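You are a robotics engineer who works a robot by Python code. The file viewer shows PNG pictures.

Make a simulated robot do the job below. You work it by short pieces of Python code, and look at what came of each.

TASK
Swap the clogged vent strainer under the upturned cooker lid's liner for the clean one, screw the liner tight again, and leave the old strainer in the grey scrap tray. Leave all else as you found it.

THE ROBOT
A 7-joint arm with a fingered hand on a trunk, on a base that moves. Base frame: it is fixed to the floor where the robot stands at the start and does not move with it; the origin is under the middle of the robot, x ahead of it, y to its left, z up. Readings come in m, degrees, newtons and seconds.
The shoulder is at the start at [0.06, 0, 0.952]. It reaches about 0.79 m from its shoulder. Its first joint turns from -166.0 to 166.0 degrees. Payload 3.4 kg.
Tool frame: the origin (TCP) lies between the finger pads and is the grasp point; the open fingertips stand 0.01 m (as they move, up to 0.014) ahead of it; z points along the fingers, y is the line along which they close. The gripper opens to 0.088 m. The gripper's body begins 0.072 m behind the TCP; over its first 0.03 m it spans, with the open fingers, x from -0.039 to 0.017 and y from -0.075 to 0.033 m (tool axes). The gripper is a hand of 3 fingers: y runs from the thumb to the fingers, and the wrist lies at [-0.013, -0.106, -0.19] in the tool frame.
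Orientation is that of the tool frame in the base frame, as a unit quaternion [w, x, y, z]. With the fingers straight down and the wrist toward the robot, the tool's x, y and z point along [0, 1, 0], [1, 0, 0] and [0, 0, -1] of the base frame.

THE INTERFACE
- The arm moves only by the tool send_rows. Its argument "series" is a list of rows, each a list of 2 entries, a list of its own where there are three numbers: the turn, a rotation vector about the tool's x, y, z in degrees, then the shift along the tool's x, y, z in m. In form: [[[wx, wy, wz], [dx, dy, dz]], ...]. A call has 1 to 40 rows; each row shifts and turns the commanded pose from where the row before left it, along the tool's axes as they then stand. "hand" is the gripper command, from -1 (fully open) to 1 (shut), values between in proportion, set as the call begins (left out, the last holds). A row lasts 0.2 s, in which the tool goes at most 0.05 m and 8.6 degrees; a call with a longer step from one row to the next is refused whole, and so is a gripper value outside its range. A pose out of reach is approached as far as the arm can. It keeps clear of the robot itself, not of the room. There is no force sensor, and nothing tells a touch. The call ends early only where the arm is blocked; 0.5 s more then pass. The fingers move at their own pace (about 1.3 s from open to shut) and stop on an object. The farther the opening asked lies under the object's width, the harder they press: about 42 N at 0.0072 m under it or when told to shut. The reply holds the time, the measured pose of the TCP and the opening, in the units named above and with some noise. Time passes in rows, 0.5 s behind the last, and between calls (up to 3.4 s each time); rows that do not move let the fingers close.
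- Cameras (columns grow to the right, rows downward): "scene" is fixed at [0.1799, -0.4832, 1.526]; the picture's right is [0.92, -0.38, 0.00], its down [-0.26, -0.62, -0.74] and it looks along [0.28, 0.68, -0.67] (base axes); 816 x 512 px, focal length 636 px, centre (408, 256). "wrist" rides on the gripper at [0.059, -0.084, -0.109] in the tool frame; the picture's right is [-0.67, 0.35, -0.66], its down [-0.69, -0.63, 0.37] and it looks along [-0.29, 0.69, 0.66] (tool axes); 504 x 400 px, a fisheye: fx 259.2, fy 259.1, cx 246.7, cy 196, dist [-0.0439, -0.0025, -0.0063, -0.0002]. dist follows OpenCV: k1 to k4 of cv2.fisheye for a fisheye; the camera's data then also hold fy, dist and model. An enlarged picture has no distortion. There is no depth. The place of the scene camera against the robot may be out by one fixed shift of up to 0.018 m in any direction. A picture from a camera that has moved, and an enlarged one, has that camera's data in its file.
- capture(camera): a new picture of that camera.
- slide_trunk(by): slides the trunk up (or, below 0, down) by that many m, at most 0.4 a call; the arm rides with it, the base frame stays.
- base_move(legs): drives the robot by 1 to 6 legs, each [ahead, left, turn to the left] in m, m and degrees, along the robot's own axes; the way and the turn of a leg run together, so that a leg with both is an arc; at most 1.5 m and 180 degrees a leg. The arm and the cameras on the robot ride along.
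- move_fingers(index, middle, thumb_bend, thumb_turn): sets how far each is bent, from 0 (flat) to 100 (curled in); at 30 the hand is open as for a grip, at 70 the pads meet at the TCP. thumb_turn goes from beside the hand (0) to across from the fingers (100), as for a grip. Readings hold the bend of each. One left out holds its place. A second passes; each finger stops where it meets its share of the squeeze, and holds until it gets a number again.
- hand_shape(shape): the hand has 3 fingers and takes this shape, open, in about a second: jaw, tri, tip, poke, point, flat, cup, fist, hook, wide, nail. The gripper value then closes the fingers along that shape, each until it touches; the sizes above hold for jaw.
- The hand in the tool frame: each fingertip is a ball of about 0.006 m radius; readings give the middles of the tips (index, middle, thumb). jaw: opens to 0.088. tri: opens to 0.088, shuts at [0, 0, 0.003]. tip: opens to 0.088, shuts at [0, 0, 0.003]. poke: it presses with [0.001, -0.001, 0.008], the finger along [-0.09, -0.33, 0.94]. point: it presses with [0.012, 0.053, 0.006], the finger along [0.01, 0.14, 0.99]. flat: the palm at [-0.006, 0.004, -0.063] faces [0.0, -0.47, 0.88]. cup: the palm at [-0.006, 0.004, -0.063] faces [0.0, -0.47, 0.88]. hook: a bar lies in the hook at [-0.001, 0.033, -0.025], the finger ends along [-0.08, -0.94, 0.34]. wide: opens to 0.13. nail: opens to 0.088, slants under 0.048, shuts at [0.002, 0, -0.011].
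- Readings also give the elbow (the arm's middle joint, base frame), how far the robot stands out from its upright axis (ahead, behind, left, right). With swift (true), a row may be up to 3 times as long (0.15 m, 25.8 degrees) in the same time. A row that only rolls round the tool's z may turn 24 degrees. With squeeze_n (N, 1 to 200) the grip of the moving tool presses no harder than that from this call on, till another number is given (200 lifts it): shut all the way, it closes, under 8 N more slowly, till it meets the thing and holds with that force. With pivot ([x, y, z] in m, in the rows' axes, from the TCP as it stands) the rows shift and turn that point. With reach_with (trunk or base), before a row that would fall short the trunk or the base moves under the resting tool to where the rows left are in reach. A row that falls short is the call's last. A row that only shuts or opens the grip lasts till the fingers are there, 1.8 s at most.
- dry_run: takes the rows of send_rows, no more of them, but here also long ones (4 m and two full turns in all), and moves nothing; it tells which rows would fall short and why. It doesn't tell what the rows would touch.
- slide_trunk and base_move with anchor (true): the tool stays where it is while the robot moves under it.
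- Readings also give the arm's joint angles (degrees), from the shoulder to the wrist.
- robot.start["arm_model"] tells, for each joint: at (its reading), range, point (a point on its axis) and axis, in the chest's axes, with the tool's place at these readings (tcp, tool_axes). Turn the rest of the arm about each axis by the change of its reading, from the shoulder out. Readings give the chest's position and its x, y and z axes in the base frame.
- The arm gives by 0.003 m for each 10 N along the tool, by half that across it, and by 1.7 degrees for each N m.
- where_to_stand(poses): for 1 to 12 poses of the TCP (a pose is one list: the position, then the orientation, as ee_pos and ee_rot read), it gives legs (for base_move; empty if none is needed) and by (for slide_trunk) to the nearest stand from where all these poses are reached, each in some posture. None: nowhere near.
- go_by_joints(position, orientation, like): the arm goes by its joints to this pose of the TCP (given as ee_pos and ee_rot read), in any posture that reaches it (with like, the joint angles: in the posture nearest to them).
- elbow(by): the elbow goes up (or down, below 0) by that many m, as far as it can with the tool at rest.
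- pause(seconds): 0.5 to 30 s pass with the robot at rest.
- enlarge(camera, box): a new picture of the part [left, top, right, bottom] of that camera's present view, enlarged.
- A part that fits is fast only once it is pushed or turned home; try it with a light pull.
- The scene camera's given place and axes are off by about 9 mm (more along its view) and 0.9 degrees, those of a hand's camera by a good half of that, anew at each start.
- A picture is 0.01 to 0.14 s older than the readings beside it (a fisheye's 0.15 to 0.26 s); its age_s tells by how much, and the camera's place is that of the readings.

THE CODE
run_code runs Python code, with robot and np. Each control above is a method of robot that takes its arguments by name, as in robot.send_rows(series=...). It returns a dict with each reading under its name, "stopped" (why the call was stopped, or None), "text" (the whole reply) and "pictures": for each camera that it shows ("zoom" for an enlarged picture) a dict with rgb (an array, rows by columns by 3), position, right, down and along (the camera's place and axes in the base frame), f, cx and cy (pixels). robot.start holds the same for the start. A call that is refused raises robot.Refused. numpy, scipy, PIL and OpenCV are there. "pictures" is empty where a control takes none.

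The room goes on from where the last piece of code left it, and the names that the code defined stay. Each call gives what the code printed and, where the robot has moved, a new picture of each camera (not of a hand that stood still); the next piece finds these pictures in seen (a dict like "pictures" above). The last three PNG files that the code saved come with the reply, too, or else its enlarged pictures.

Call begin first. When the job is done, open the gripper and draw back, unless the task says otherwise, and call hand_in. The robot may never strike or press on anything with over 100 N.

Request:
begin()

```text
The code runs in /workdir/runs/start0.
time_s: 0.0
ee_pos: [0.2838, -0.2548, 1.057]
ee_rot: [0.0, 0.708, 0.707, 0.0]
gripper_width: 0.0874
shape: jaw
bend: [30.0, 30.0, 30.0, 97.0]
fingertips: [[0.0048, 0.0486, 0.0017], [-0.0082, 0.0498, 0.0024], [-0.0002, -0.0496, 0.0003]]
joint angles: [43.0, -12.2, -19.4, 101.6, 29.6, 73.5, -67.0]
elbow: [0.0362, 0.0084, 1.2147]
trunk travel left (down, up): [-0.425, 0.165]
robot x, y, heading: [0.0004, 0.0036, -0.2]
stands out: [0.348, 0.245, 0.254, 0.314]
chest position: [-0.0008, 0.0004, 0.9514]
chest axes: [[1.0, 0.0, 0.0008], [0.0, 1.0, -0.0002], [-0.0008, 0.0002, 1.0]]
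at 0 s; pictures: scene, wrist
```

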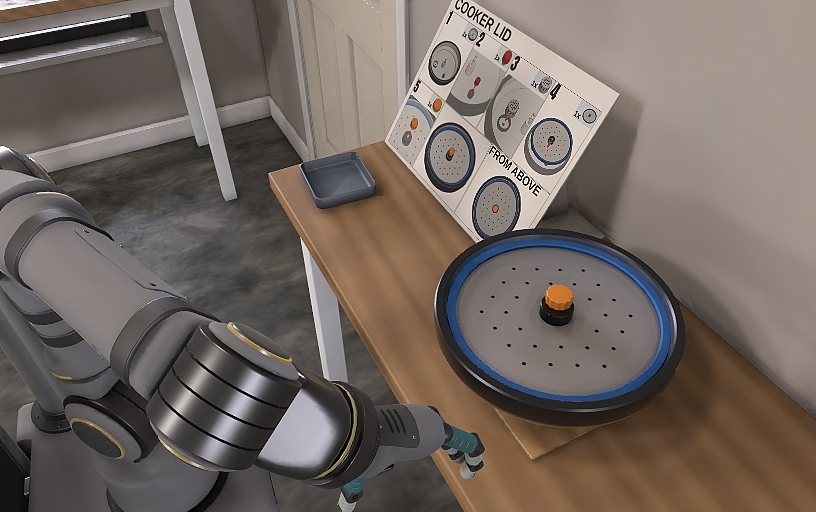

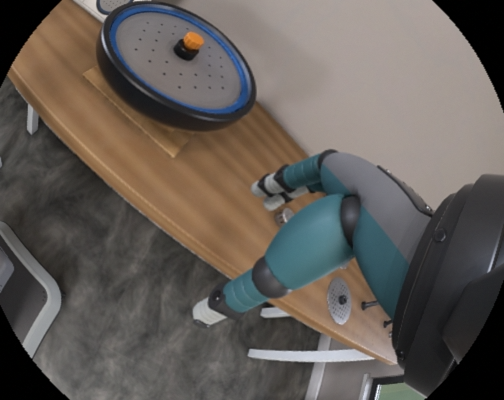

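```python
import json
print({k:v for k,v in robot.start.items() if k not in('pictures',)})
from PIL import Image
r=robot.enlarge(camera="scene", box=[380,0,630,250])
Image.fromarray(r['pictures']['zoom']['rgb']).save('a.png')
r=robot.enlarge(camera="scene", box=[420,220,700,470])
Image.fromarray(r['pictures']['zoom']['rgb']).save('b.png')
r=robot.enlarge(camera="wrist", box=[240,180,420,380])
Image.fromarray(r['pictures']['zoom']['rgb']).save('c.png')
print({k:v for k,v in r['pictures']['zoom'].items() if k!='rgb'})
for c in ['scene','wrist']:
    print({k:v for k,v in robot.start['pictures'][c].items() if k!='rgb'})
```

```text
{'stopped': None, 'text': 'time_s: 0.0\nee_pos: [0.2838, -0.2548, 1.057]\nee_rot: [0.0, 0.708, 0.707, 0.0]\ngripper_width: 0.0874\nshape: jaw\nbend: [30.0, 30.0, 30.0, 97.0]\nfingertips: [[0.0048, 0.0486, 0.0017], [-0.0082, 0.0498, 0.0024], [-0.0002, -0.0496, 0.0003]]\njoint angles: [43.0, -12.2, -19.4, 101.6, 29.6, 73.5, -67.0]\nelbow: [0.0362, 0.0084, 1.2147]\ntrunk travel left (down, up): [-0.425, 0.165]\nrobot x, y, heading: [0.0004, 0.0036, -0.2]\nstands out: [0.348, 0.245, 0.254, 0.314]\nchest position: [-0.0008, 0.0004, 0.9514]\nchest axes: [[1.0, 0.0, 0.0008], [0.0, 1.0, -0.0002], [-0.0008, 0.0002, 1.0]]', 'time_s': 0.0, 'ee_pos': [0.2838, -0.2548, 1.057], 'ee_rot': [0.0, 0.708, 0.707, 0.0], 'gripper_width': 0.0874, 'shape': 'jaw', 'bend': [30.0, 30.0, 30.0, 97.0], 'fingertips': [[0.0048, 0.0486, 0.0017], [-0.0082, 0.0498, 0.0024], [-0.0002, -0.0496, 0.0003]], 'joint angles': [43.0, -12.2, -19.4, 101.6, 29.6, 73.5, -67.0], 'elbow': [0.0362, 0.0084, 1.2147], 'trunk travel left (down, up)': [-0.425, 0.165], 'robot x, y, heading': [0.0004, 0.0036, -0.2], 'stands out': [0.348, 0.245, 0.254, 0.314], 'chest position': [-0.0008, 0.0004, 0.9514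], 'chest axes': [[1.0, 0.0, 0.0008], [0.0, 1.0, -0.0002], [-0.0008, 0.0002, 1.0]], 'arm_model': {'at': [43.02, -12.17, -19.36, 101.56, 29.59, 73.52, -66.97], 'range': [[-164.0, 164.0], [-84.0, 118.0], [-147.0, 147.0], [2.0, 147.0], [-164.0, 164.0], [-115.0, 115.0], [-172.0, 172.0]], 'point': [[0.0606, -0.0002, -0.1532], [0.0607, -0.0002, 0.0003], [0.0488, 0.011, 0.0767], [0.0362, 0.0073, 0.2617], [0.0808, -0.0816, 0.2957], [0.1801, -0.268, 0.2954], [0.2221, -0.2681, 0.2394]], 'axis': [[-0.0008, 0.0002, -1.0], [0.6822, 0.7311, -0.0004], [-0.1534, 0.1436, 0.9777], [0.8806, 0.4687, 0.0693], [0.4699, -0.8827, -0.0015], [0.7359, 0.3908, 0.5528], [0.6007, -0.0002, -0.7995]], 'slides': [False, False, False, False, False, False, False], 'tcp': [0.2857, -0.2554, 0.1054], 'tool_axes': [[0.0005, 1.0, 0.0001], [1.0, -0.0005, -0.0014], [-0.0014, 0.0001, -1.0]]}}
{'position': array([ 0.1997, -0.1958,  1.1666]), 'right': array([ 0.3486, -0.6706,  0.6548]), 'down': array([-0.6301, -0.6849, -0.3659]), 'along': array([ 0.6938, -0.285 , -0.6613]), 'f': 386.9, 'cx': 34.5, 'cy': 29.0, 'age_s': 0.256}
{'position': array([ 0.1799, -0.4832,  1.526 ]), 'right': array([ 0.9235, -0.3836,  0.    ]), 'down': array([-0.2573, -0.6195, -0.7416]), 'along': array([ 0.2845,  0.6849, -0.6708]), 'f': 636.0, 'cx': 408.0, 'cy': 256.0, 'age_s': 0.102}
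{'position': array([ 0.1997, -0.1958,  1.1666]), 'right': array([ 0.3486, -0.6706,  0.6548]), 'down': array([-0.6301, -0.6849, -0.3659]), 'along': array([ 0.6938, -0.285 , -0.6613]), 'f': 259.2, 'cx': 246.7, 'cy': 196.0, 'fy': 259.1, 'dist': array([-0.0439, -0.0025, -0.0063, -0.0002]), 'model': 'fisheye', 'age_s': 0.256}
at 0 s; pictures: a.png, b.png, c.png
```

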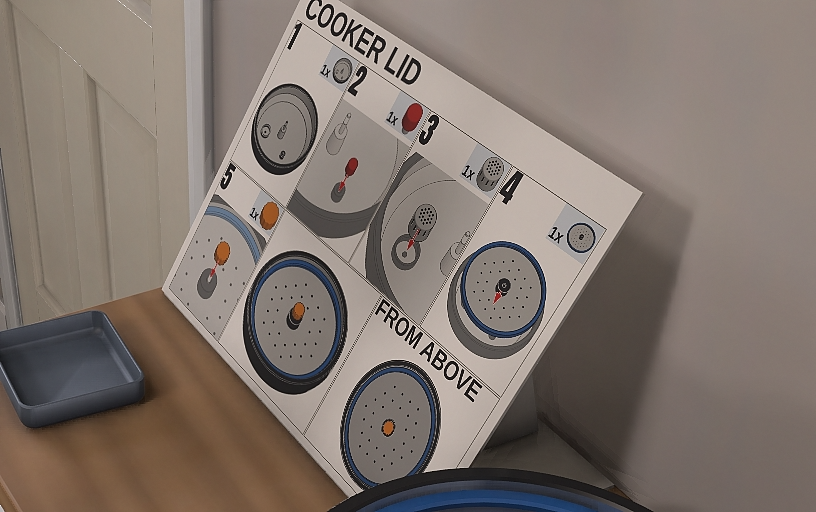

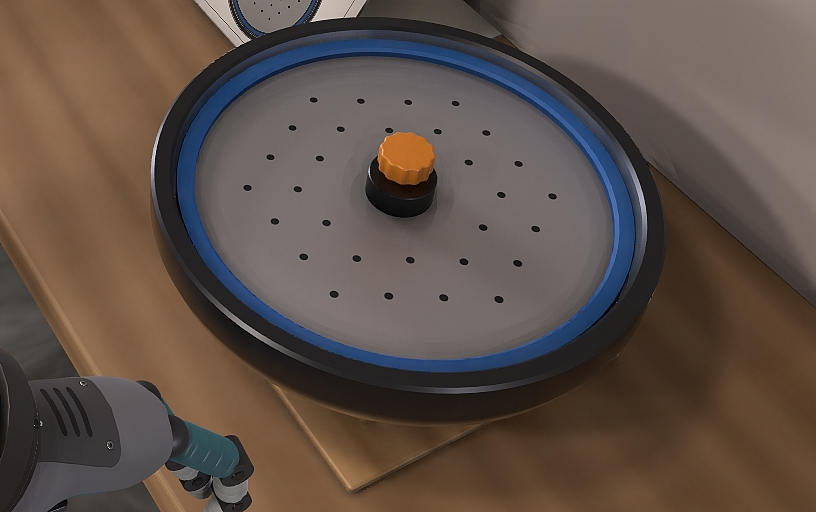

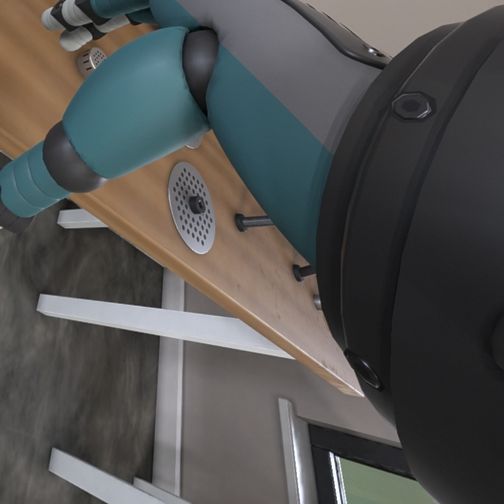

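```python
r=robot.enlarge(camera="scene", box=[415,20,535,120])
Image.fromarray(r['pictures']['zoom']['rgb']).save('a.png')
r=robot.enlarge(camera="scene", box=[475,65,610,185])
Image.fromarray(r['pictures']['zoom']['rgb']).save('b.png')
r=robot.enlarge(camera="scene", box=[380,80,510,200])
Image.fromarray(r['pictures']['zoom']['rgb']).save('c.png')
```

```text
at 0 s; pictures: a.png, b.png, c.png
```

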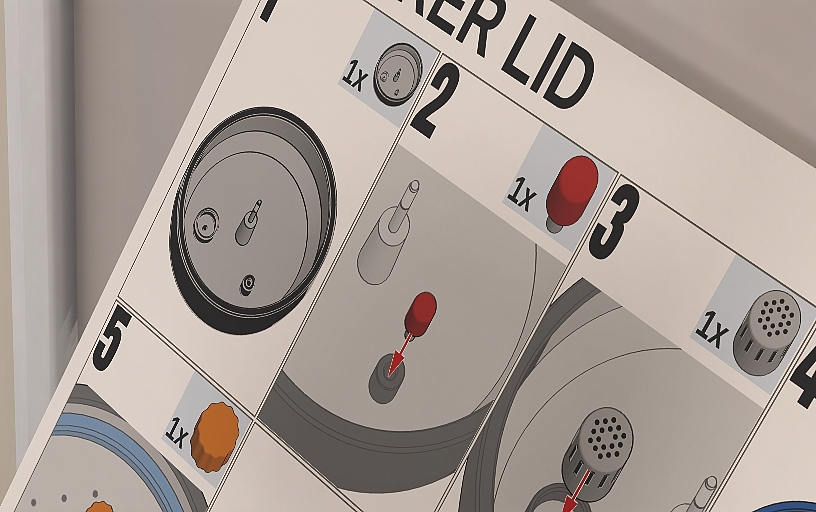

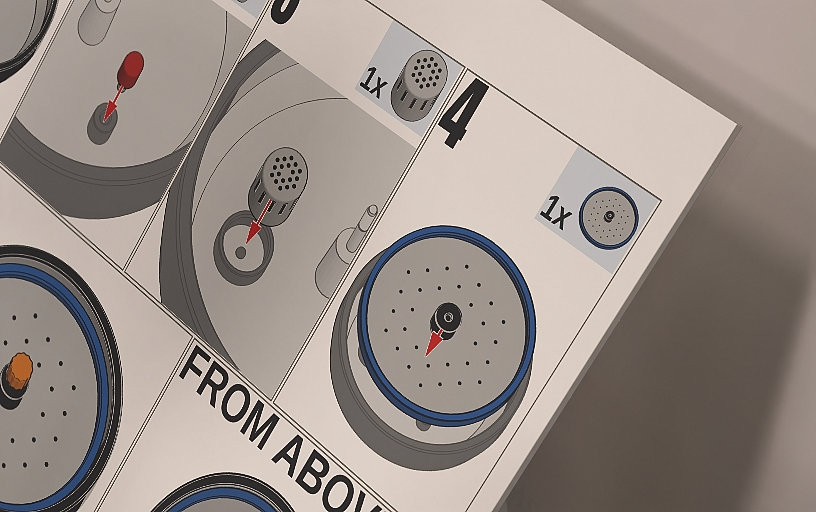

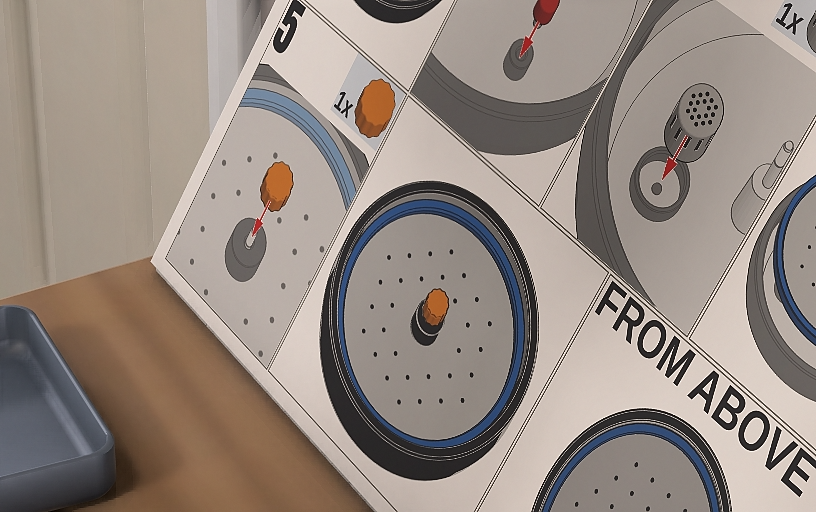

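```python
import cv2
from scipy.spatial.transform import Rotation as Rot
np.set_printoptions(precision=4,suppress=True)
def ray(p,u,v):
    if p.get('model')=='fisheye':
        K=np.array([[p['f'],0,p['cx']],[0,p['fy'],p['cy']],[0,0,1.]])
        xd=(u-p['cx'])/p['f']; yd=(v-p['cy'])/p['fy']
        td=np.hypot(xd,yd); k=p['dist']; t=td
        for i in range(30):
            t=t-(t*(1+k[0]*t**2+k[1]*t**4+k[2]*t**6+k[3]*t**8)-td)/(1+3*k[0]*t**2+5*k[1]*t**4+7*k[2]*t**6+9*k[3]*t**8)
        s=np.sin(t)/max(td,1e-9)
        l=np.array([xd*s,yd*s,np.cos(t)])
    else:
        l=np.array([(u-p['cx'])/p['f'],(v-p['cy'])/p['f'],1.])
    d=l[0]*np.array(p['right'])+l[1]*np.array(p['down'])+l[2]*np.array(p['along'])
    return np.array(p['position']),d/np.linalg.norm(d)
def proj(p,X):
    X=np.array(X,float)-p['position']
    x,y,z=X@p['right'],X@p['down'],X@p['along']
    if p.get('model')=='fisheye':
        r=np.hypot(x,y); t=np.arctan2(r,z);k=p['dist']
        td=t*(1+k[0]*t**2+k[1]*t**4+k[2]*t**6+k[3]*t**8)
        return np.array([p['cx']+p['f']*td*x/r,p['cy']+p['fy']*td*y/r]).T
    return np.array([p['cx']+p['f']*x/z,p['cy']+p['f']*y/z]).T
def tri(*rays):
    A=np.zeros((3,3));b=np.zeros(3)
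    for o,d in rays:
        M=np.eye(3)-np.outer(d,d);A+=M;b+=M@o
    X=np.linalg.solve(A,b)
    return X,[float(np.linalg.norm(np.cross(X-o,d)).round(4)) for o,d in rays]
def onz(p,u,v,z):
    o,d=ray(p,u,v); return o+d*(z-o[2])/d[2]
S=robot.start['pictures']['scene'];W=robot.start['pictures']['wrist']
print(tri(ray(S,559,293),ray(W,194,39)))
print(tri(ray(S,533,460),ray(W,173,157)))
X,_=tri(ray(S,533,460),ray(W,173,157))
z=X[2]
for n,(u,v) in dict(corner=(269,171),edge=(466,511),tray=(338,185),back=(690,305),back2=(815,415)).items(): print(n,onz(S,u,v,z))
for n,(u,v) in dict(strainer=(286,217),disc=(340,300),end=(397,362)).items(): print(n,onz(W,u,v,z))
```

```text
(array([ 0.5439, -0.0713,  0.9906]), [0.0051, 0.0051])
(array([ 0.4558, -0.1877,  0.871 ]), [0.0007, 0.0007])
corner [0.314  0.4924 0.871 ]
edge [ 0.3596 -0.2116  0.871 ]
tray [0.4156 0.4037 0.871 ]
back [ 0.7865 -0.0629  0.871 ]
back2 [ 0.8004 -0.2655  0.871 ]
strainer [ 0.5476 -0.4179  0.871 ]
disc [ 0.4894 -0.6528  0.871 ]
end [ 0.4625 -1.179   0.871 ]
at 0 s; pictures: none, as the robot has not moved
```

```python
def q2R(q): return Rot.from_quat([q[1],q[2],q[3],q[0]])
def R2q(R):
    q=R.as_quat(); return [float(q[3]),float(q[0]),float(q[1]),float(q[2])]
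R0=Rot.from_matrix(np.array([[0,1,0],[1,0,0],[0,0,-1.]]).T)
def Rz(a): return Rot.from_euler('z',a,degrees=True)
def ori(yaw=0,pitch=0,roll=0):
    # yaw about base z; pitch about tool x; roll about tool y
    return Rz(yaw)*R0*Rot.from_euler('x',pitch,degrees=True)*Rot.from_euler('y',roll,degrees=True)
st={'p':np.array(robot.start['ee_pos']),'R':q2R(robot.start['ee_rot']),'last':robot.start}
def show(r):
    R=q2R(r['ee_rot']); e=(R*R0.inv()).as_euler('ZYX',degrees=True)
    print('t',r['time_s'],'pos',np.array(r['ee_pos']),'ypr',e.round(1),'w',r['gripper_width'],'bend',r['bend'],'J',r['joint angles'],'stop',r['stopped'])
def mkrows(p0,Ra,p1,Rb,step=0.03,ang=7.0,n=None):
    rv=(Ra.inv()*Rb).as_rotvec()
    if n is None: n=int(max(1,np.ceil(np.linalg.norm(p1-p0)/step-1e-6),np.ceil(np.degrees(np.linalg.norm(rv))/ang-1e-6)))
    rows=[];R=Ra
    for i in range(n):
        rows.append([np.degrees(rv/n).tolist(),R.inv().apply((p1-p0)/n).tolist()])
        R=R*Rot.from_rotvec(rv/n)
    return rows
def sync(r=None):
    r=r or st['last']; st['p']=np.array(r['ee_pos']);st['R']=q2R(r['ee_rot'])
def go(p=None,R=None,step=0.03,ang=7.0,n=None,quiet=False,**kw):
    p=st['p'].copy() if p is None else np.array(p,float); R=st['R'] if R is None else R
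    rows=mkrows(st['p'],st['R'],p,R,step,ang,n)
    for i in range(0,len(rows),40):
        r=robot.send_rows(series=rows[i:i+40],**kw); st['last']=r
        if r['stopped']:
            print('STOPPED',r['text']); sync(r); return r
    st['p']=p;st['R']=R
    if not quiet: show(r); print('   err',np.array(r['ee_pos'])-p, np.degrees((q2R(r['ee_rot'])*R.inv()).as_rotvec()).round(2))
    return r
def dry(p,R):
    rows=mkrows(st['p'],st['R'],np.array(p,float),R,0.05,8)
    r=robot.dry_run(series=rows[:40]); print(r['text'])
dry([0.35,-0.55,1.08],ori(-20))
r=go([0.35,-0.55,1.08],ori(-20))
print(r['text'])
```

```text
would fall short: row 6, 7 (row 6: the arm is stretched; short by 0.044 m and 3.0 degrees; no clear posture reaches the last pose from here; it does with the base 0.0 m ahead and -0.1 to the left and the trunk moved by 0.15; with reach_with the robot looks for a place from which the rows are in reach)
fingertips at the last pose, as now bent (base frame): [[0.399, -0.562, 1.078], [0.395, -0.576, 1.077], [0.304, -0.533, 1.079]]
t 2.6 pos [ 0.3332 -0.4666  1.0746] ypr [-14.4  -0.2  -0.1] w 0.0875 bend [30.0, 30.0, 30.0, 97.0] J [65.2, 48.5, -23.7, 17.1, 50.4, 93.3, -50.3] stop None
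   err [-0.0168  0.0834 -0.0054] [-0.19 -0.13  5.62]
time_s: 2.6
ee_pos: [0.3332, -0.4666, 1.0746]
ee_rot: [0.002, 0.79, 0.613, 0.0]
gripper_width: 0.0875
shape: jaw
bend: [30.0, 30.0, 30.0, 97.0]
fingertips: [[0.0048, 0.0486, 0.0017], [-0.0082, 0.0498, 0.0024], [-0.0002, -0.0496, 0.0003]]
joint angles: [65.2, 48.5, -23.7, 17.1, 50.4, 93.3, -50.3]
elbow: [0.1388, -0.1988, 1.1013]
out of reach, approached as far as the arm can: row 9 (row 9: the arm is stretched; short by 0.03 m and 2.0 degrees)
joints allow a turn about the tool's z of: [100.0, 0.0]
trunk travel left (down, up): [-0.425, 0.165]
robot x, y, heading: [0.0004, 0.0036, -0.2]
stands out: [0.395, 0.245, 0.253, 0.512]
chest position: [-0.0006, -0.0001, 0.9514]
chest axes: [[1.0, 0.0, 0.0005], [0.0, 1.0, 0.0003], [-0.0005, -0.0003, 1.0]]
at 3 s; pictures: scene, wrist
```

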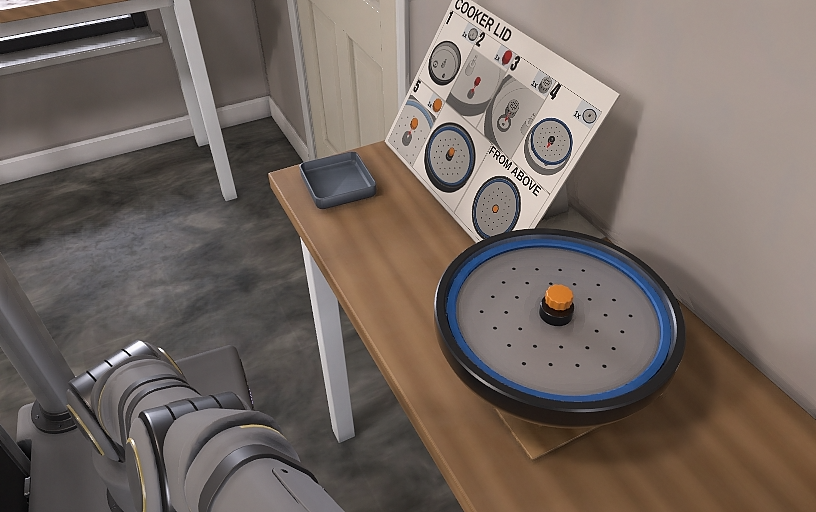

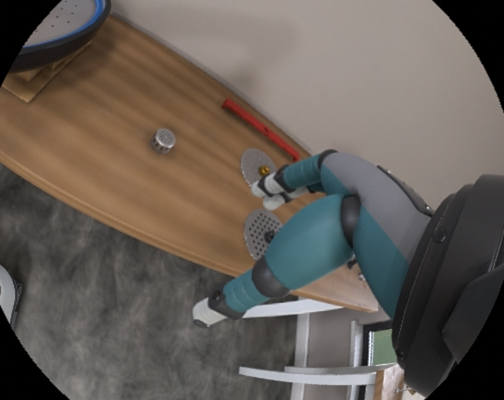

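```python
sync()
W1=seen['wrist']
def zoom(cam,box,name=None):
    r=robot.enlarge(camera=cam,box=[int(round(b)) for b in box]); p=r['pictures']['zoom']
    if name: Image.fromarray(p['rgb']).save(name)
    return p
Z1=zoom('wrist',[125,105,205,175],'a.png')
Z2=zoom('wrist',[190,80,350,280],'b.png')
print(tri(ray(W1,164,140),ray(W,286,217)))
print(tri(ray(W1,270,237),ray(W,342,300)))
```

```text
(array([ 0.5571, -0.4238,  0.8632]), [0.0002, 0.0002])
(array([ 0.5134, -0.6911,  0.8525]), [0.0008, 0.0008])
at 3 s; pictures: a.png, b.png
```

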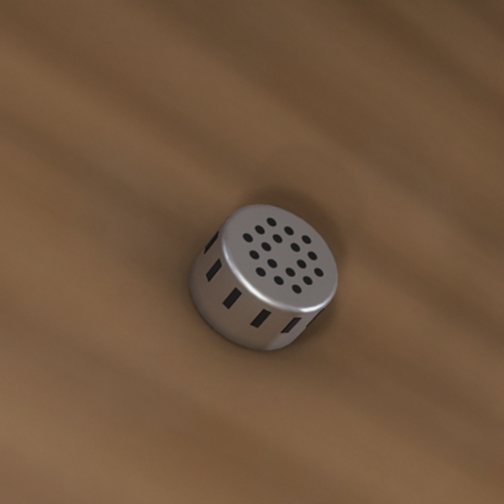

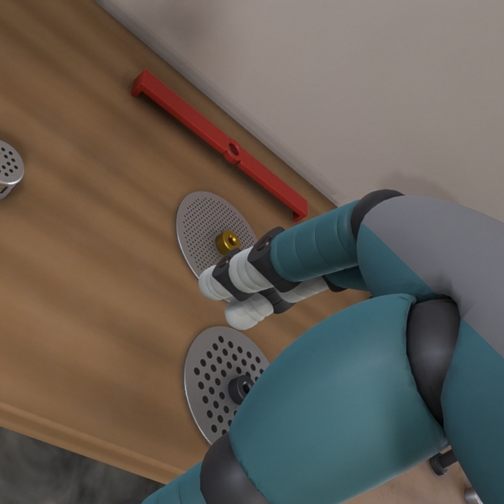

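```python
def go(p=None,R=None,step=0.03,ang=7.0,n=None,quiet=False,**kw):
    p=st['p'].copy() if p is None else np.array(p,float); R=st['R'] if R is None else R
    rows=mkrows(st['p'],st['R'],p,R,step,ang,n)
    for i in range(0,len(rows),40):
        r=robot.send_rows(series=rows[i:i+40],**kw); st['last']=r
        if r['stopped'] or 'out of reach' in r['text']:
            print('STOPPED',r['text']); sync(r); raise RuntimeError('stopped')
    st['p']=p;st['R']=R
    if not quiet: show(r); print('   err',np.array(r['ee_pos'])-p, np.degrees((q2R(r['ee_rot'])*R.inv()).as_rotvec()).round(2))
    return r
r=robot.slide_trunk(by=0.15); st['last']=r; sync(); show(r)
dry([0.28,-0.47,1.15],ori(-60))
```

```text
t 4.9 pos [ 0.3331 -0.4674  1.2243] ypr [-14.4  -0.2  -0.1] w 0.0875 bend [30.0, 30.0, 30.0, 97.0] J [66.3, 49.2, -19.6, 15.4, 47.0, 93.5, -49.4] stop None
every row is in reach
fingertips at the last pose, as now bent (base frame): [[0.309, -0.509, 1.148], [0.297, -0.517, 1.147], [0.256, -0.426, 1.15]]
at 5 s; pictures: scene, wrist
```

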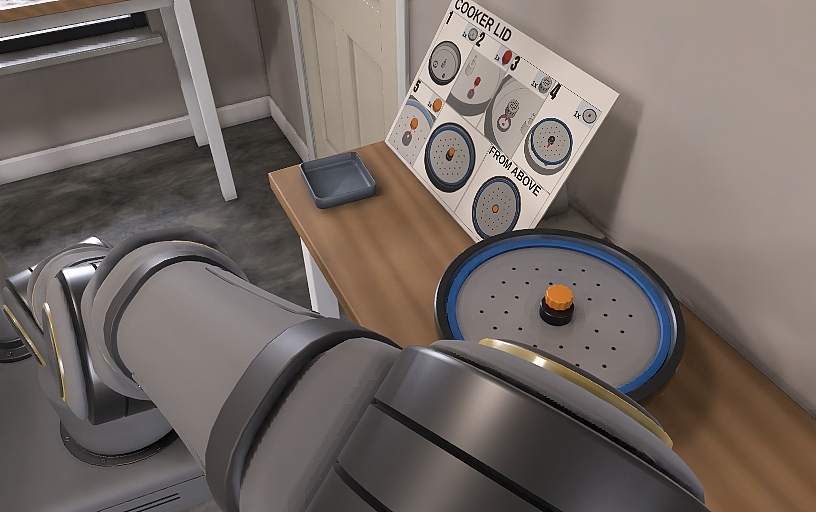

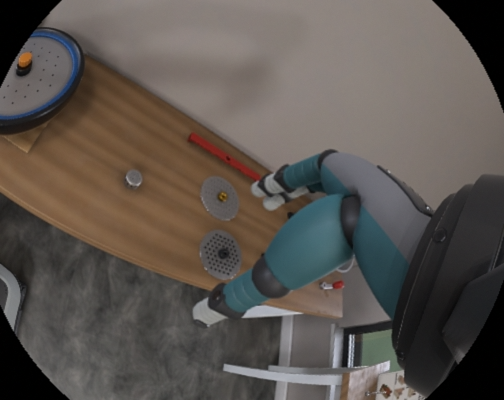

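```python
W2=seen['wrist']
go([0.28,-0.47,1.15],ori(-60))
robot.pause(seconds=0.5)
W3=robot.capture(camera='wrist')['pictures']['wrist']
Z=zoom('wrist',[60,40,330,310],'a.png')
```

```text
t 6.9 pos [ 0.2797 -0.4679  1.1511] ypr [-60.   -0.1   0.3] w 0.0875 bend [30.0, 30.0, 30.0, 97.0] J [36.0, 18.7, -40.4, 81.7, 25.1, 48.9, -21.5] stop None
   err [-0.0003  0.0021  0.0011] [ 0.09 -0.33  0.02]
at 7 s; pictures: scene, wrist, a.png
```

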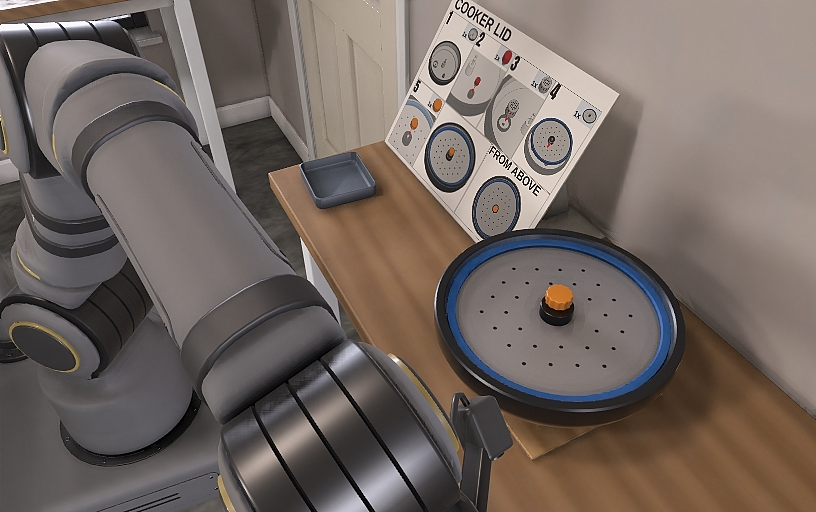

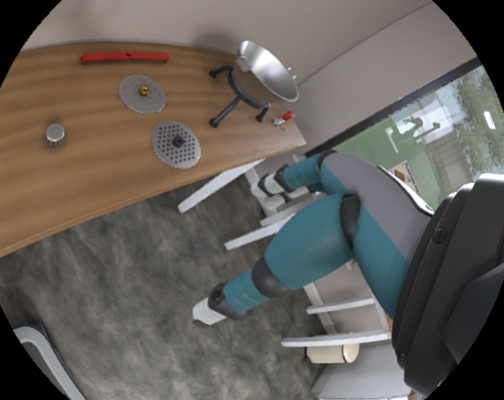

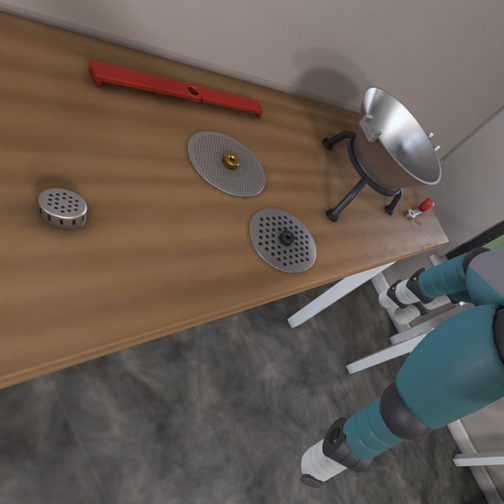

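```python
poses=[]
for p,y in [((0.557,-0.424,0.86),-30),((0.557,-0.424,1.1),-30),((0.544,-0.071,0.98),60),((0.544,-0.071,0.98),-60),((0.43,0.42,0.88),40),((0.62,-0.07,0.92),0),((0.58,-0.38,0.88),-10)]:
    poses.append(list(p)+R2q(ori(y)))
print(robot.where_to_stand(poses=poses)['text'])
X,e=tri(ray(W3,55,131),ray(W2,134,177),ray(W1,165,137));print(X,e)
zt=0.845
for n,(u,v) in dict(corner=(269,171),edge=(466,511),tray=(338,185),back=(690,305),back2=(815,415),cardL=(385,141),cardR=(474,242)).items(): print(n,onz(S,u,v,zt))
for n,(u,v) in dict(red0=(82,62),red1=(168,60),disc0=(120,92),disc1=(152,138),edge=(0,255),edge2=(180,178)).items(): print(n,onz(W3,u,v,zt))
print(onz(S,240,347,0.2),onz(S,240,347,0.3))
```

```text
legs: [[0.075, -0.075, 0.0]]
by: 0.0
[ 0.5468 -0.4212  0.8836] [0.003, 0.0021, 0.0013]
corner [0.3193 0.5312 0.845 ]
edge [ 0.3667 -0.2008  0.845 ]
tray [0.4249 0.439  0.845 ]
back [ 0.8106 -0.0462  0.845 ]
back2 [ 0.8251 -0.2569  0.845 ]
cardL [0.5575 0.5456 0.845 ]
cardR [0.5815 0.2022 0.845 ]
red0 [ 0.7669 -0.5057  0.845 ]
red1 [ 0.7929 -0.7662  0.845 ]
disc0 [ 0.662  -0.5919  0.845 ]
disc1 [ 0.5317 -0.6379  0.845 ]
edge [ 0.3817 -0.2797  0.845 ]
edge2 [ 0.4318 -0.6697  0.845 ]
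[0.1863 0.7074 0.2   ] [0.1858 0.6176 0.3   ]
at 7 s; pictures: scene, wrist
```

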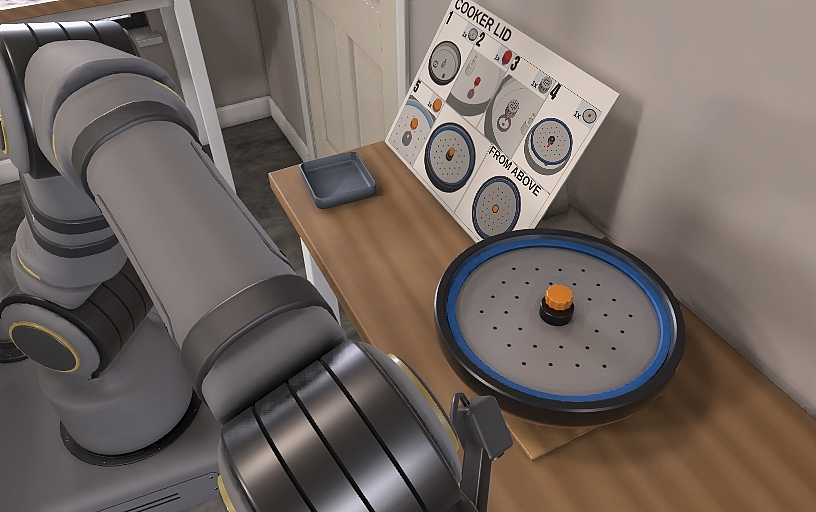

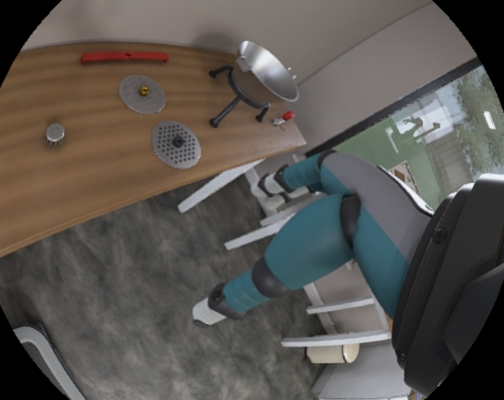

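```python
go([0.28,-0.2,1.15],ori(0))
r=robot.base_move(legs=[[0.07,-0.075,0]]); st['last']=r; sync(); print(r['text'])
print({k:v for k,v in robot.capture(camera='scene')['pictures']['scene'].items() if k!='rgb'})
```

```text
t 9.8 pos [ 0.2798 -0.1967  1.1515] ypr [-0.   0.2 -0.2] w 0.0875 bend [30.0, 30.0, 30.0, 97.0] J [23.0, -28.0, -27.9, 122.4, 17.3, 59.4, -56.6] stop None
   err [-0.0002  0.0033  0.0015] [-0.24  0.24  0.  ]
time_s: 11.0
ee_pos: [0.3462, -0.2707, 1.1524]
ee_rot: [-0.001, 0.708, 0.706, -0.002]
gripper_width: 0.0875
shape: jaw
bend: [30.0, 30.0, 30.0, 97.0]
fingertips: [[0.0048, 0.0486, 0.0017], [-0.0082, 0.0498, 0.0024], [-0.0002, -0.0496, 0.0003]]
joint angles: [23.1, -28.0, -27.9, 122.3, 17.3, 59.6, -56.4]
elbow: [0.0372, -0.0489, 1.3467]
trunk travel left (down, up): [-0.575, 0.015]
robot x, y, heading: [0.0675, -0.0735, -0.1]
stands out: [0.342, 0.279, 0.279, 0.279]
chest position: [0.066, -0.0721, 1.1021]
chest axes: [[1.0, -0.0018, 0.0016], [0.0018, 1.0, -0.001], [-0.0016, 0.001, 1.0]]
{'position': array([ 0.1799, -0.4832,  1.526 ]), 'right': array([ 0.9235, -0.3836,  0.    ]), 'down': array([-0.2573, -0.6195, -0.7416]), 'along': array([ 0.2845,  0.6849, -0.6708]), 'f': 636.0, 'cx': 408.0, 'cy': 256.0, 'age_s': 0.098}
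at 11 s; pictures: scene, wrist
```

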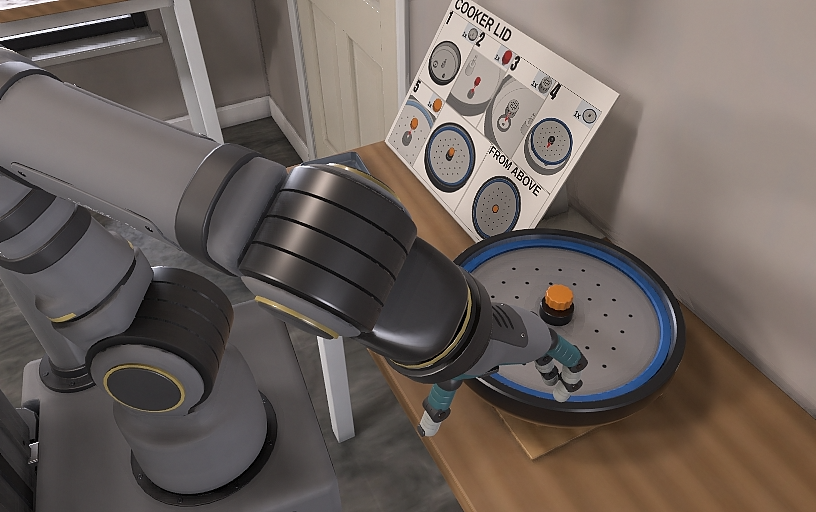

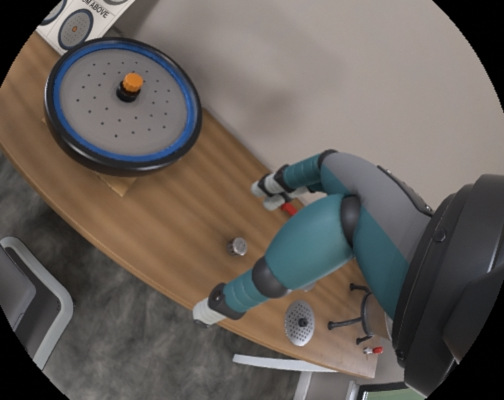

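```python
nut=np.array([0.544,-0.071,0.985])
views=[]
def look(target,box_half,name=None):
    robot.pause(seconds=0.6)
    rc=robot.capture(camera='wrist'); w=rc['pictures']['wrist']
    c=proj(w,target)
    b=[max(0,c[0]-box_half),max(0,c[1]-box_half),min(504,c[0]+box_half),min(400,c[1]+box_half)]
    r=robot.enlarge(camera='wrist',box=[int(round(x)) for x in b]); z=r['pictures']['zoom']
    z['ee_pos']=np.array(rc.get('ee_pos',st['last']['ee_pos'])); z['ee_rot']=rc.get('ee_rot',st['last']['ee_rot']); z['full']=w
    z['cmd']=(st['p'].copy(),st['R'])
    if name: Image.fromarray(z['rgb']).save(name)
    return z
for i,yaw in enumerate([0,-55,50]):
    R=ori(yaw); p=nut-R.apply([0.07,0.08,0.11])
    go(p,R)
    views.append(look(nut-[0,0,0.03],95,'abc'[i]+'.png'))
    print({k:v for k,v in views[-1].items() if k not in('rgb','full','cmd')})
```

```text
t 13.7 pos [ 0.4655 -0.1419  1.0928] ypr [-0.2  0.2 -0.1] w 0.0875 bend [30.0, 30.0, 30.0, 97.0] J [17.3, -19.8, -1.4, 130.2, 18.1, 35.7, -30.2] stop None
   err [ 0.0015 -0.0009 -0.0022] [-0.08  0.24 -0.16]
{'position': array([ 0.3831, -0.0824,  1.2024]), 'right': array([ 0.3477, -0.6721,  0.6537]), 'down': array([-0.6354, -0.6816, -0.3628]), 'along': array([ 0.6895, -0.2893, -0.6641]), 'f': 458.9, 'cx': 515.7, 'cy': 305.9, 'age_s': 0.234, 'ee_pos': array([ 0.4655, -0.1419,  1.0928]), 'ee_rot': [-0.001, 0.708, 0.706, -0.002]}
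t 16.9 pos [ 0.4415 -0.044   1.0934] ypr [-55.1   0.   -0.1] w 0.0875 bend [30.0, 30.0, 30.0, 97.0] J [39.5, -27.7, 51.5, 126.1, -14.5, 57.0, 72.9] stop None
   err [ 0.0007  0.0016 -0.0016] [-0.03  0.11 -0.09]
{'position': array([0.4424, 0.0591, 1.2032]), 'right': array([-0.3479, -0.6703,  0.6555]), 'down': array([-0.923,  0.122, -0.365]), 'along': array([ 0.1647, -0.732 , -0.6612]), 'f': 470.9, 'cx': 508.8, 'cy': 303.2, 'age_s': 0.236, 'ee_pos': array([ 0.4415, -0.044 ,  1.0934]), 'ee_rot': [0.0, 0.954, 0.3, -0.001]}
t 21.1 pos [ 0.5477 -0.1803  1.0922] ypr [49.7  0.   0. ] w 0.0875 bend [30.0, 30.0, 30.0, 97.0] J [10.4, 16.7, -21.6, 91.7, 45.1, 72.0, -95.0] stop None
   err [ 0.0015 -0.003  -0.0028] [ 0.    0.   -0.35]
{'position': array([ 0.4484, -0.2056,  1.2034]), 'right': array([ 0.7371, -0.164 ,  0.6556]), 'down': array([ 0.1167, -0.9247, -0.3625]), 'along': array([ 0.6657,  0.3437, -0.6624]), 'f': 455.4, 'cx': 515.7, 'cy': 314.6, 'age_s': 0.252, 'ee_pos': array([ 0.5477, -0.1803,  1.0922]), 'ee_rot': [0.0, 0.345, 0.939, 0.0]}
at 22 s; pictures: scene, wrist, a.png, b.png, c.png
```

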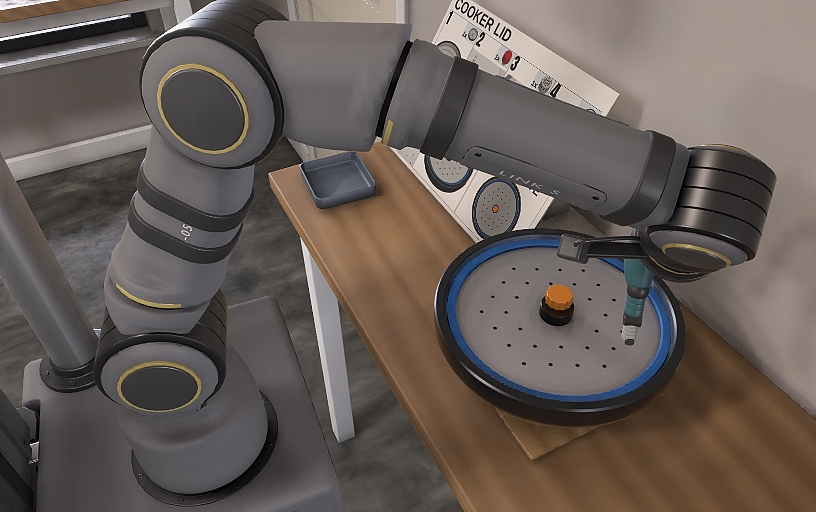

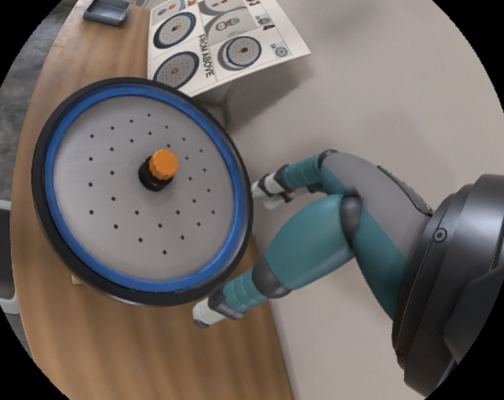

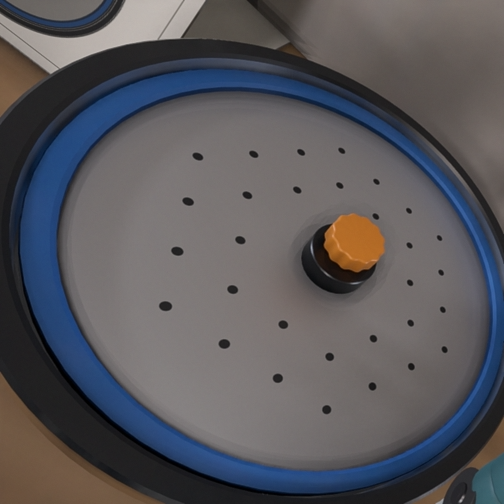

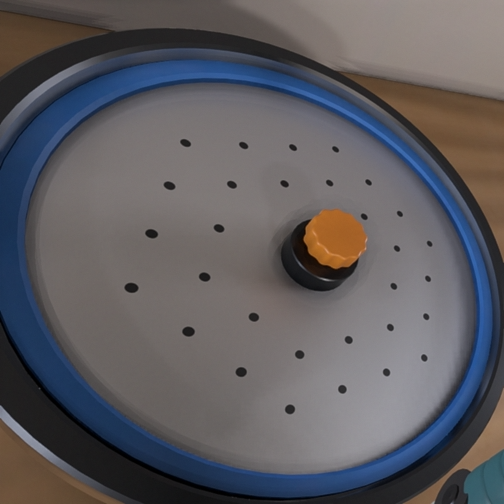

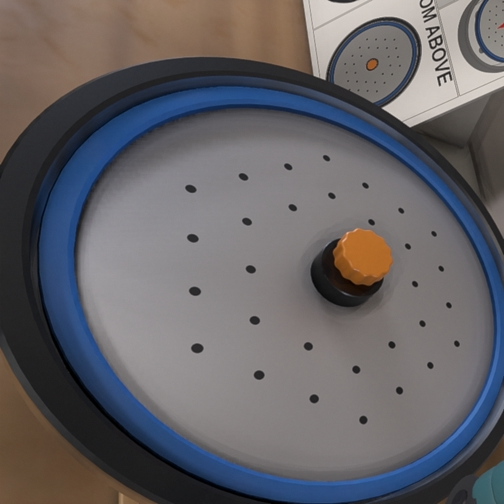

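```python
P=[]
for i in range(6):
    r=robot.pause(seconds=0.5); P.append(r['ee_pos']+r['ee_rot'])
print(np.array(P)); 
for i,(yaw,pit,rol,off) in enumerate([(25,20,0,[0.04,0.12,0.10]),(0,0,-20,[0.10,0.06,0.11]),(-30,25,10,[0.02,0.12,0.14]),(-10,0,0,[0.07,0.03,0.17])]):
    R=ori(yaw,pit,rol); p=nut-R.apply(off)
    print(p, R.apply([0,0,1]))
```

```text
[[ 0.5477 -0.1802  1.0921  0.      0.344   0.939  -0.001 ]
 [ 0.5477 -0.1802  1.0921  0.      0.344   0.939  -0.001 ]
 [ 0.5477 -0.1802  1.0921  0.      0.344   0.939  -0.001 ]
 [ 0.5477 -0.1802  1.0921  0.      0.344   0.939  -0.001 ]
 [ 0.5477 -0.1802  1.0921  0.      0.344   0.939  -0.001 ]
 [ 0.5477 -0.1802  1.0921  0.      0.344   0.939  -0.001 ]]
[ 0.4897 -0.1405  1.12  ] [-0.31   -0.1445 -0.9397]
[ 0.484  -0.1273  1.1226] [ 0.     -0.342  -0.9397]
[ 0.477  -0.0831  1.1575] [-0.2736  0.3585 -0.8925]
[ 0.5023 -0.1347  1.155 ] [ 0.  0. -1.]
at 25 s; pictures: scene, wrist
```

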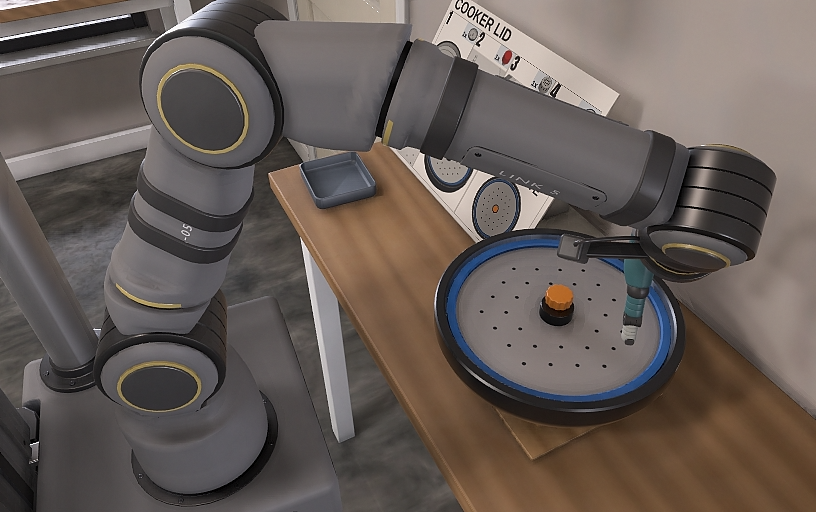

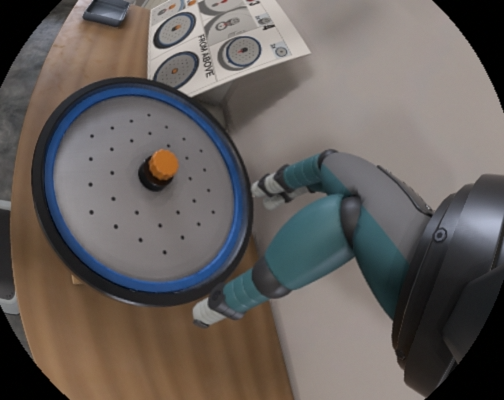

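```python
for i,(yaw,pit,rol,off) in enumerate([(25,20,0,[0.04,0.12,0.10]),(0,0,-20,[0.10,0.06,0.11]),(-30,25,10,[0.02,0.12,0.14]),(-10,0,0,[0.07,0.03,0.17])]):
    R=ori(yaw,pit,rol); p=nut-R.apply(off)
    go(p,R)
    views.append(look(nut-[0,0,0.03],85,'dabc'[i]+'.png'))
```

```text
t 26.2 pos [ 0.4935 -0.1407  1.1188] ypr [24.6 19.7 -0.2] w 0.0875 bend [30.0, 30.0, 30.0, 97.0] J [-4.4, 1.3, -20.2, 100.3, 12.6, 65.7, -44.5] stop None
   err [ 0.0038 -0.0002 -0.0012] [-0.06 -0.34 -0.35]
t 28.4 pos [ 0.4858 -0.1283  1.1226] ypr [  0.1  -0.1 -19.8] w 0.0875 bend [30.0, 30.0, 30.0, 97.0] J [1.4, -19.8, 0.6, 126.0, -25.1, 37.6, 7.6] stop None
   err [ 0.0018 -0.001   0.    ] [ 0.21 -0.07  0.09]
t 31.1 pos [ 0.4797 -0.0839  1.1562] ypr [-30.1  25.1  10. ] w 0.0875 bend [30.0, 30.0, 30.0, 97.0] J [3.3, -6.7, -3.8, 102.3, 2.3, 70.0, 27.7] stop None
   err [ 0.0027 -0.0008 -0.0013] [ 0.07  0.05 -0.11]
t 33.1 pos [ 0.5039 -0.1372  1.1547] ypr [-10.3  -0.2  -0.1] w 0.0875 bend [30.0, 30.0, 30.0, 97.0] J [2.4, -15.7, -7.8, 115.3, -2.8, 43.1, 1.0] stop None
   err [ 0.0016 -0.0025 -0.0003] [-0.18 -0.15 -0.3 ]
at 34 s; pictures: scene, wrist, a.png, b.png, c.png
```

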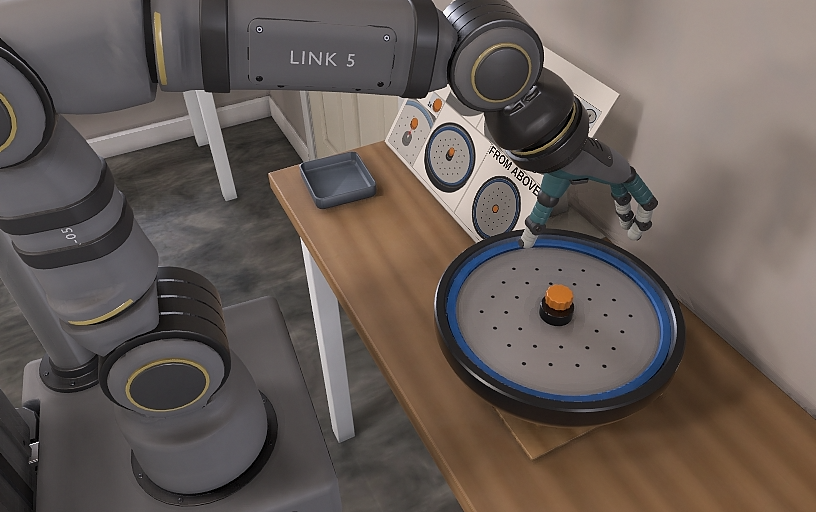

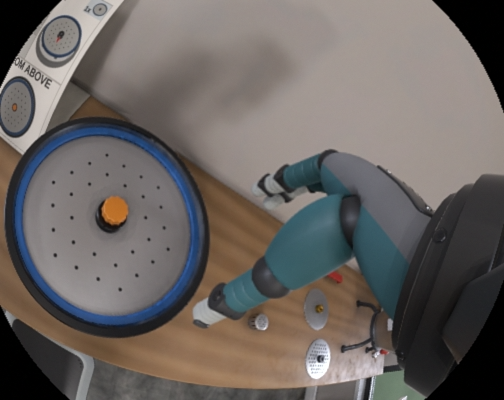

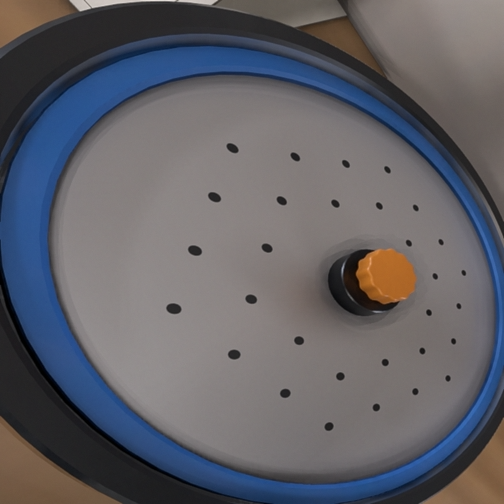

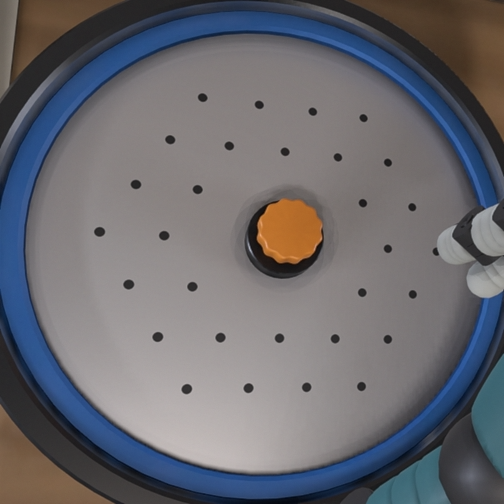

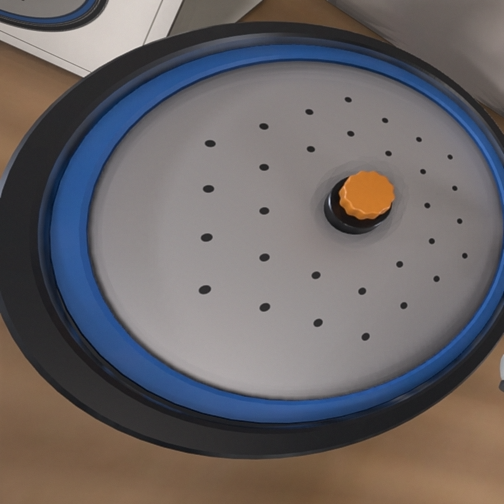

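```python
from scipy.optimize import least_squares
from scipy import ndimage as ndi
def holes(p):
    g=p['rgb'].astype(float).mean(2)
    bg=ndi.median_filter(g,size=25)
    m=(g<bg*0.62)&(bg>70)
    lab,n=ndi.label(m);out=[]
    for i in range(1,n+1):
        ys,xs=np.nonzero(lab==i)
        if 12<len(xs)<260 and np.ptp(xs)<22 and np.ptp(ys)<22 and len(xs)>0.55*(np.ptp(xs)+1)*(np.ptp(ys)+1): out.append((xs.mean()+.5,ys.mean()+.5))
    return np.array(out)
SZ=zoom('scene',[460,240,660,390])
allv=views+[SZ]
H=[holes(v) for v in allv]
for v,h in zip(allv,H):
    X=np.array([onz(v,u,w,0.95) for u,w in h]); d=np.linalg.norm(X[:,:2]-nut[:2],axis=1)
    k=d<0.10; print(len(h),k.sum(),X[k].mean(0),d[k].max())
X=np.array([onz(views[5],u,w,0.95) for u,w in H[5]]);print(X[:,:2]-X[:,:2].mean(0))
```

```text
30 28 [ 0.5511 -0.0723  0.95  ] 0.09252225028956007
32 30 [ 0.5528 -0.0733  0.95  ] 0.09898439518101597
31 28 [ 0.5513 -0.0678  0.95  ] 0.09366023755925192
33 31 [ 0.5527 -0.0711  0.95  ] 0.09729433790648681
32 30 [ 0.5536 -0.0739  0.95  ] 0.09877914973841408
35 30 [ 0.5515 -0.0705  0.95  ] 0.09627293611950143
30 29 [ 0.5526 -0.0709  0.95  ] 0.0991860141787306
33 29 [ 0.5484 -0.064   0.95  ] 0.09888568776735181
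[[ 0.1388 -0.0142]
 [ 0.0724  0.1268]
 [ 0.0596  0.1257]
 [ 0.0654  0.036 ]
 [ 0.068   0.0062]
 [ 0.0708 -0.0236]
 [ 0.0734 -0.0533]
 [ 0.0384  0.0485]
 [ 0.0226  0.1234]
 [ 0.041   0.0188]
 [ 0.0437 -0.0109]
 [ 0.0464 -0.0408]
 [ 0.0491 -0.0705]
 [ 0.0112  0.0611]
 [ 0.014   0.0313]
 [ 0.022  -0.058 ]
 [ 0.0247 -0.0877]
 [-0.0159  0.0736]
 [-0.0132  0.0439]
 [-0.0025 -0.0753]
 [-0.0001 -0.1044]
 [-0.0404  0.0564]
 [-0.0377  0.0266]
 [-0.0296 -0.0627]
 [-0.0268 -0.0924]
 [-0.0576  0.1086]
 [-0.0649  0.0391]
 [-0.0621  0.0093]
 [-0.0595 -0.0204]
 [-0.0567 -0.0502]
 [-0.054  -0.0799]
 [-0.0811 -0.0674]
 [-0.0865 -0.0079]
 [-0.0838 -0.0376]
 [-0.0892  0.0219]]
at 34 s; pictures: 064_zoom.png
```

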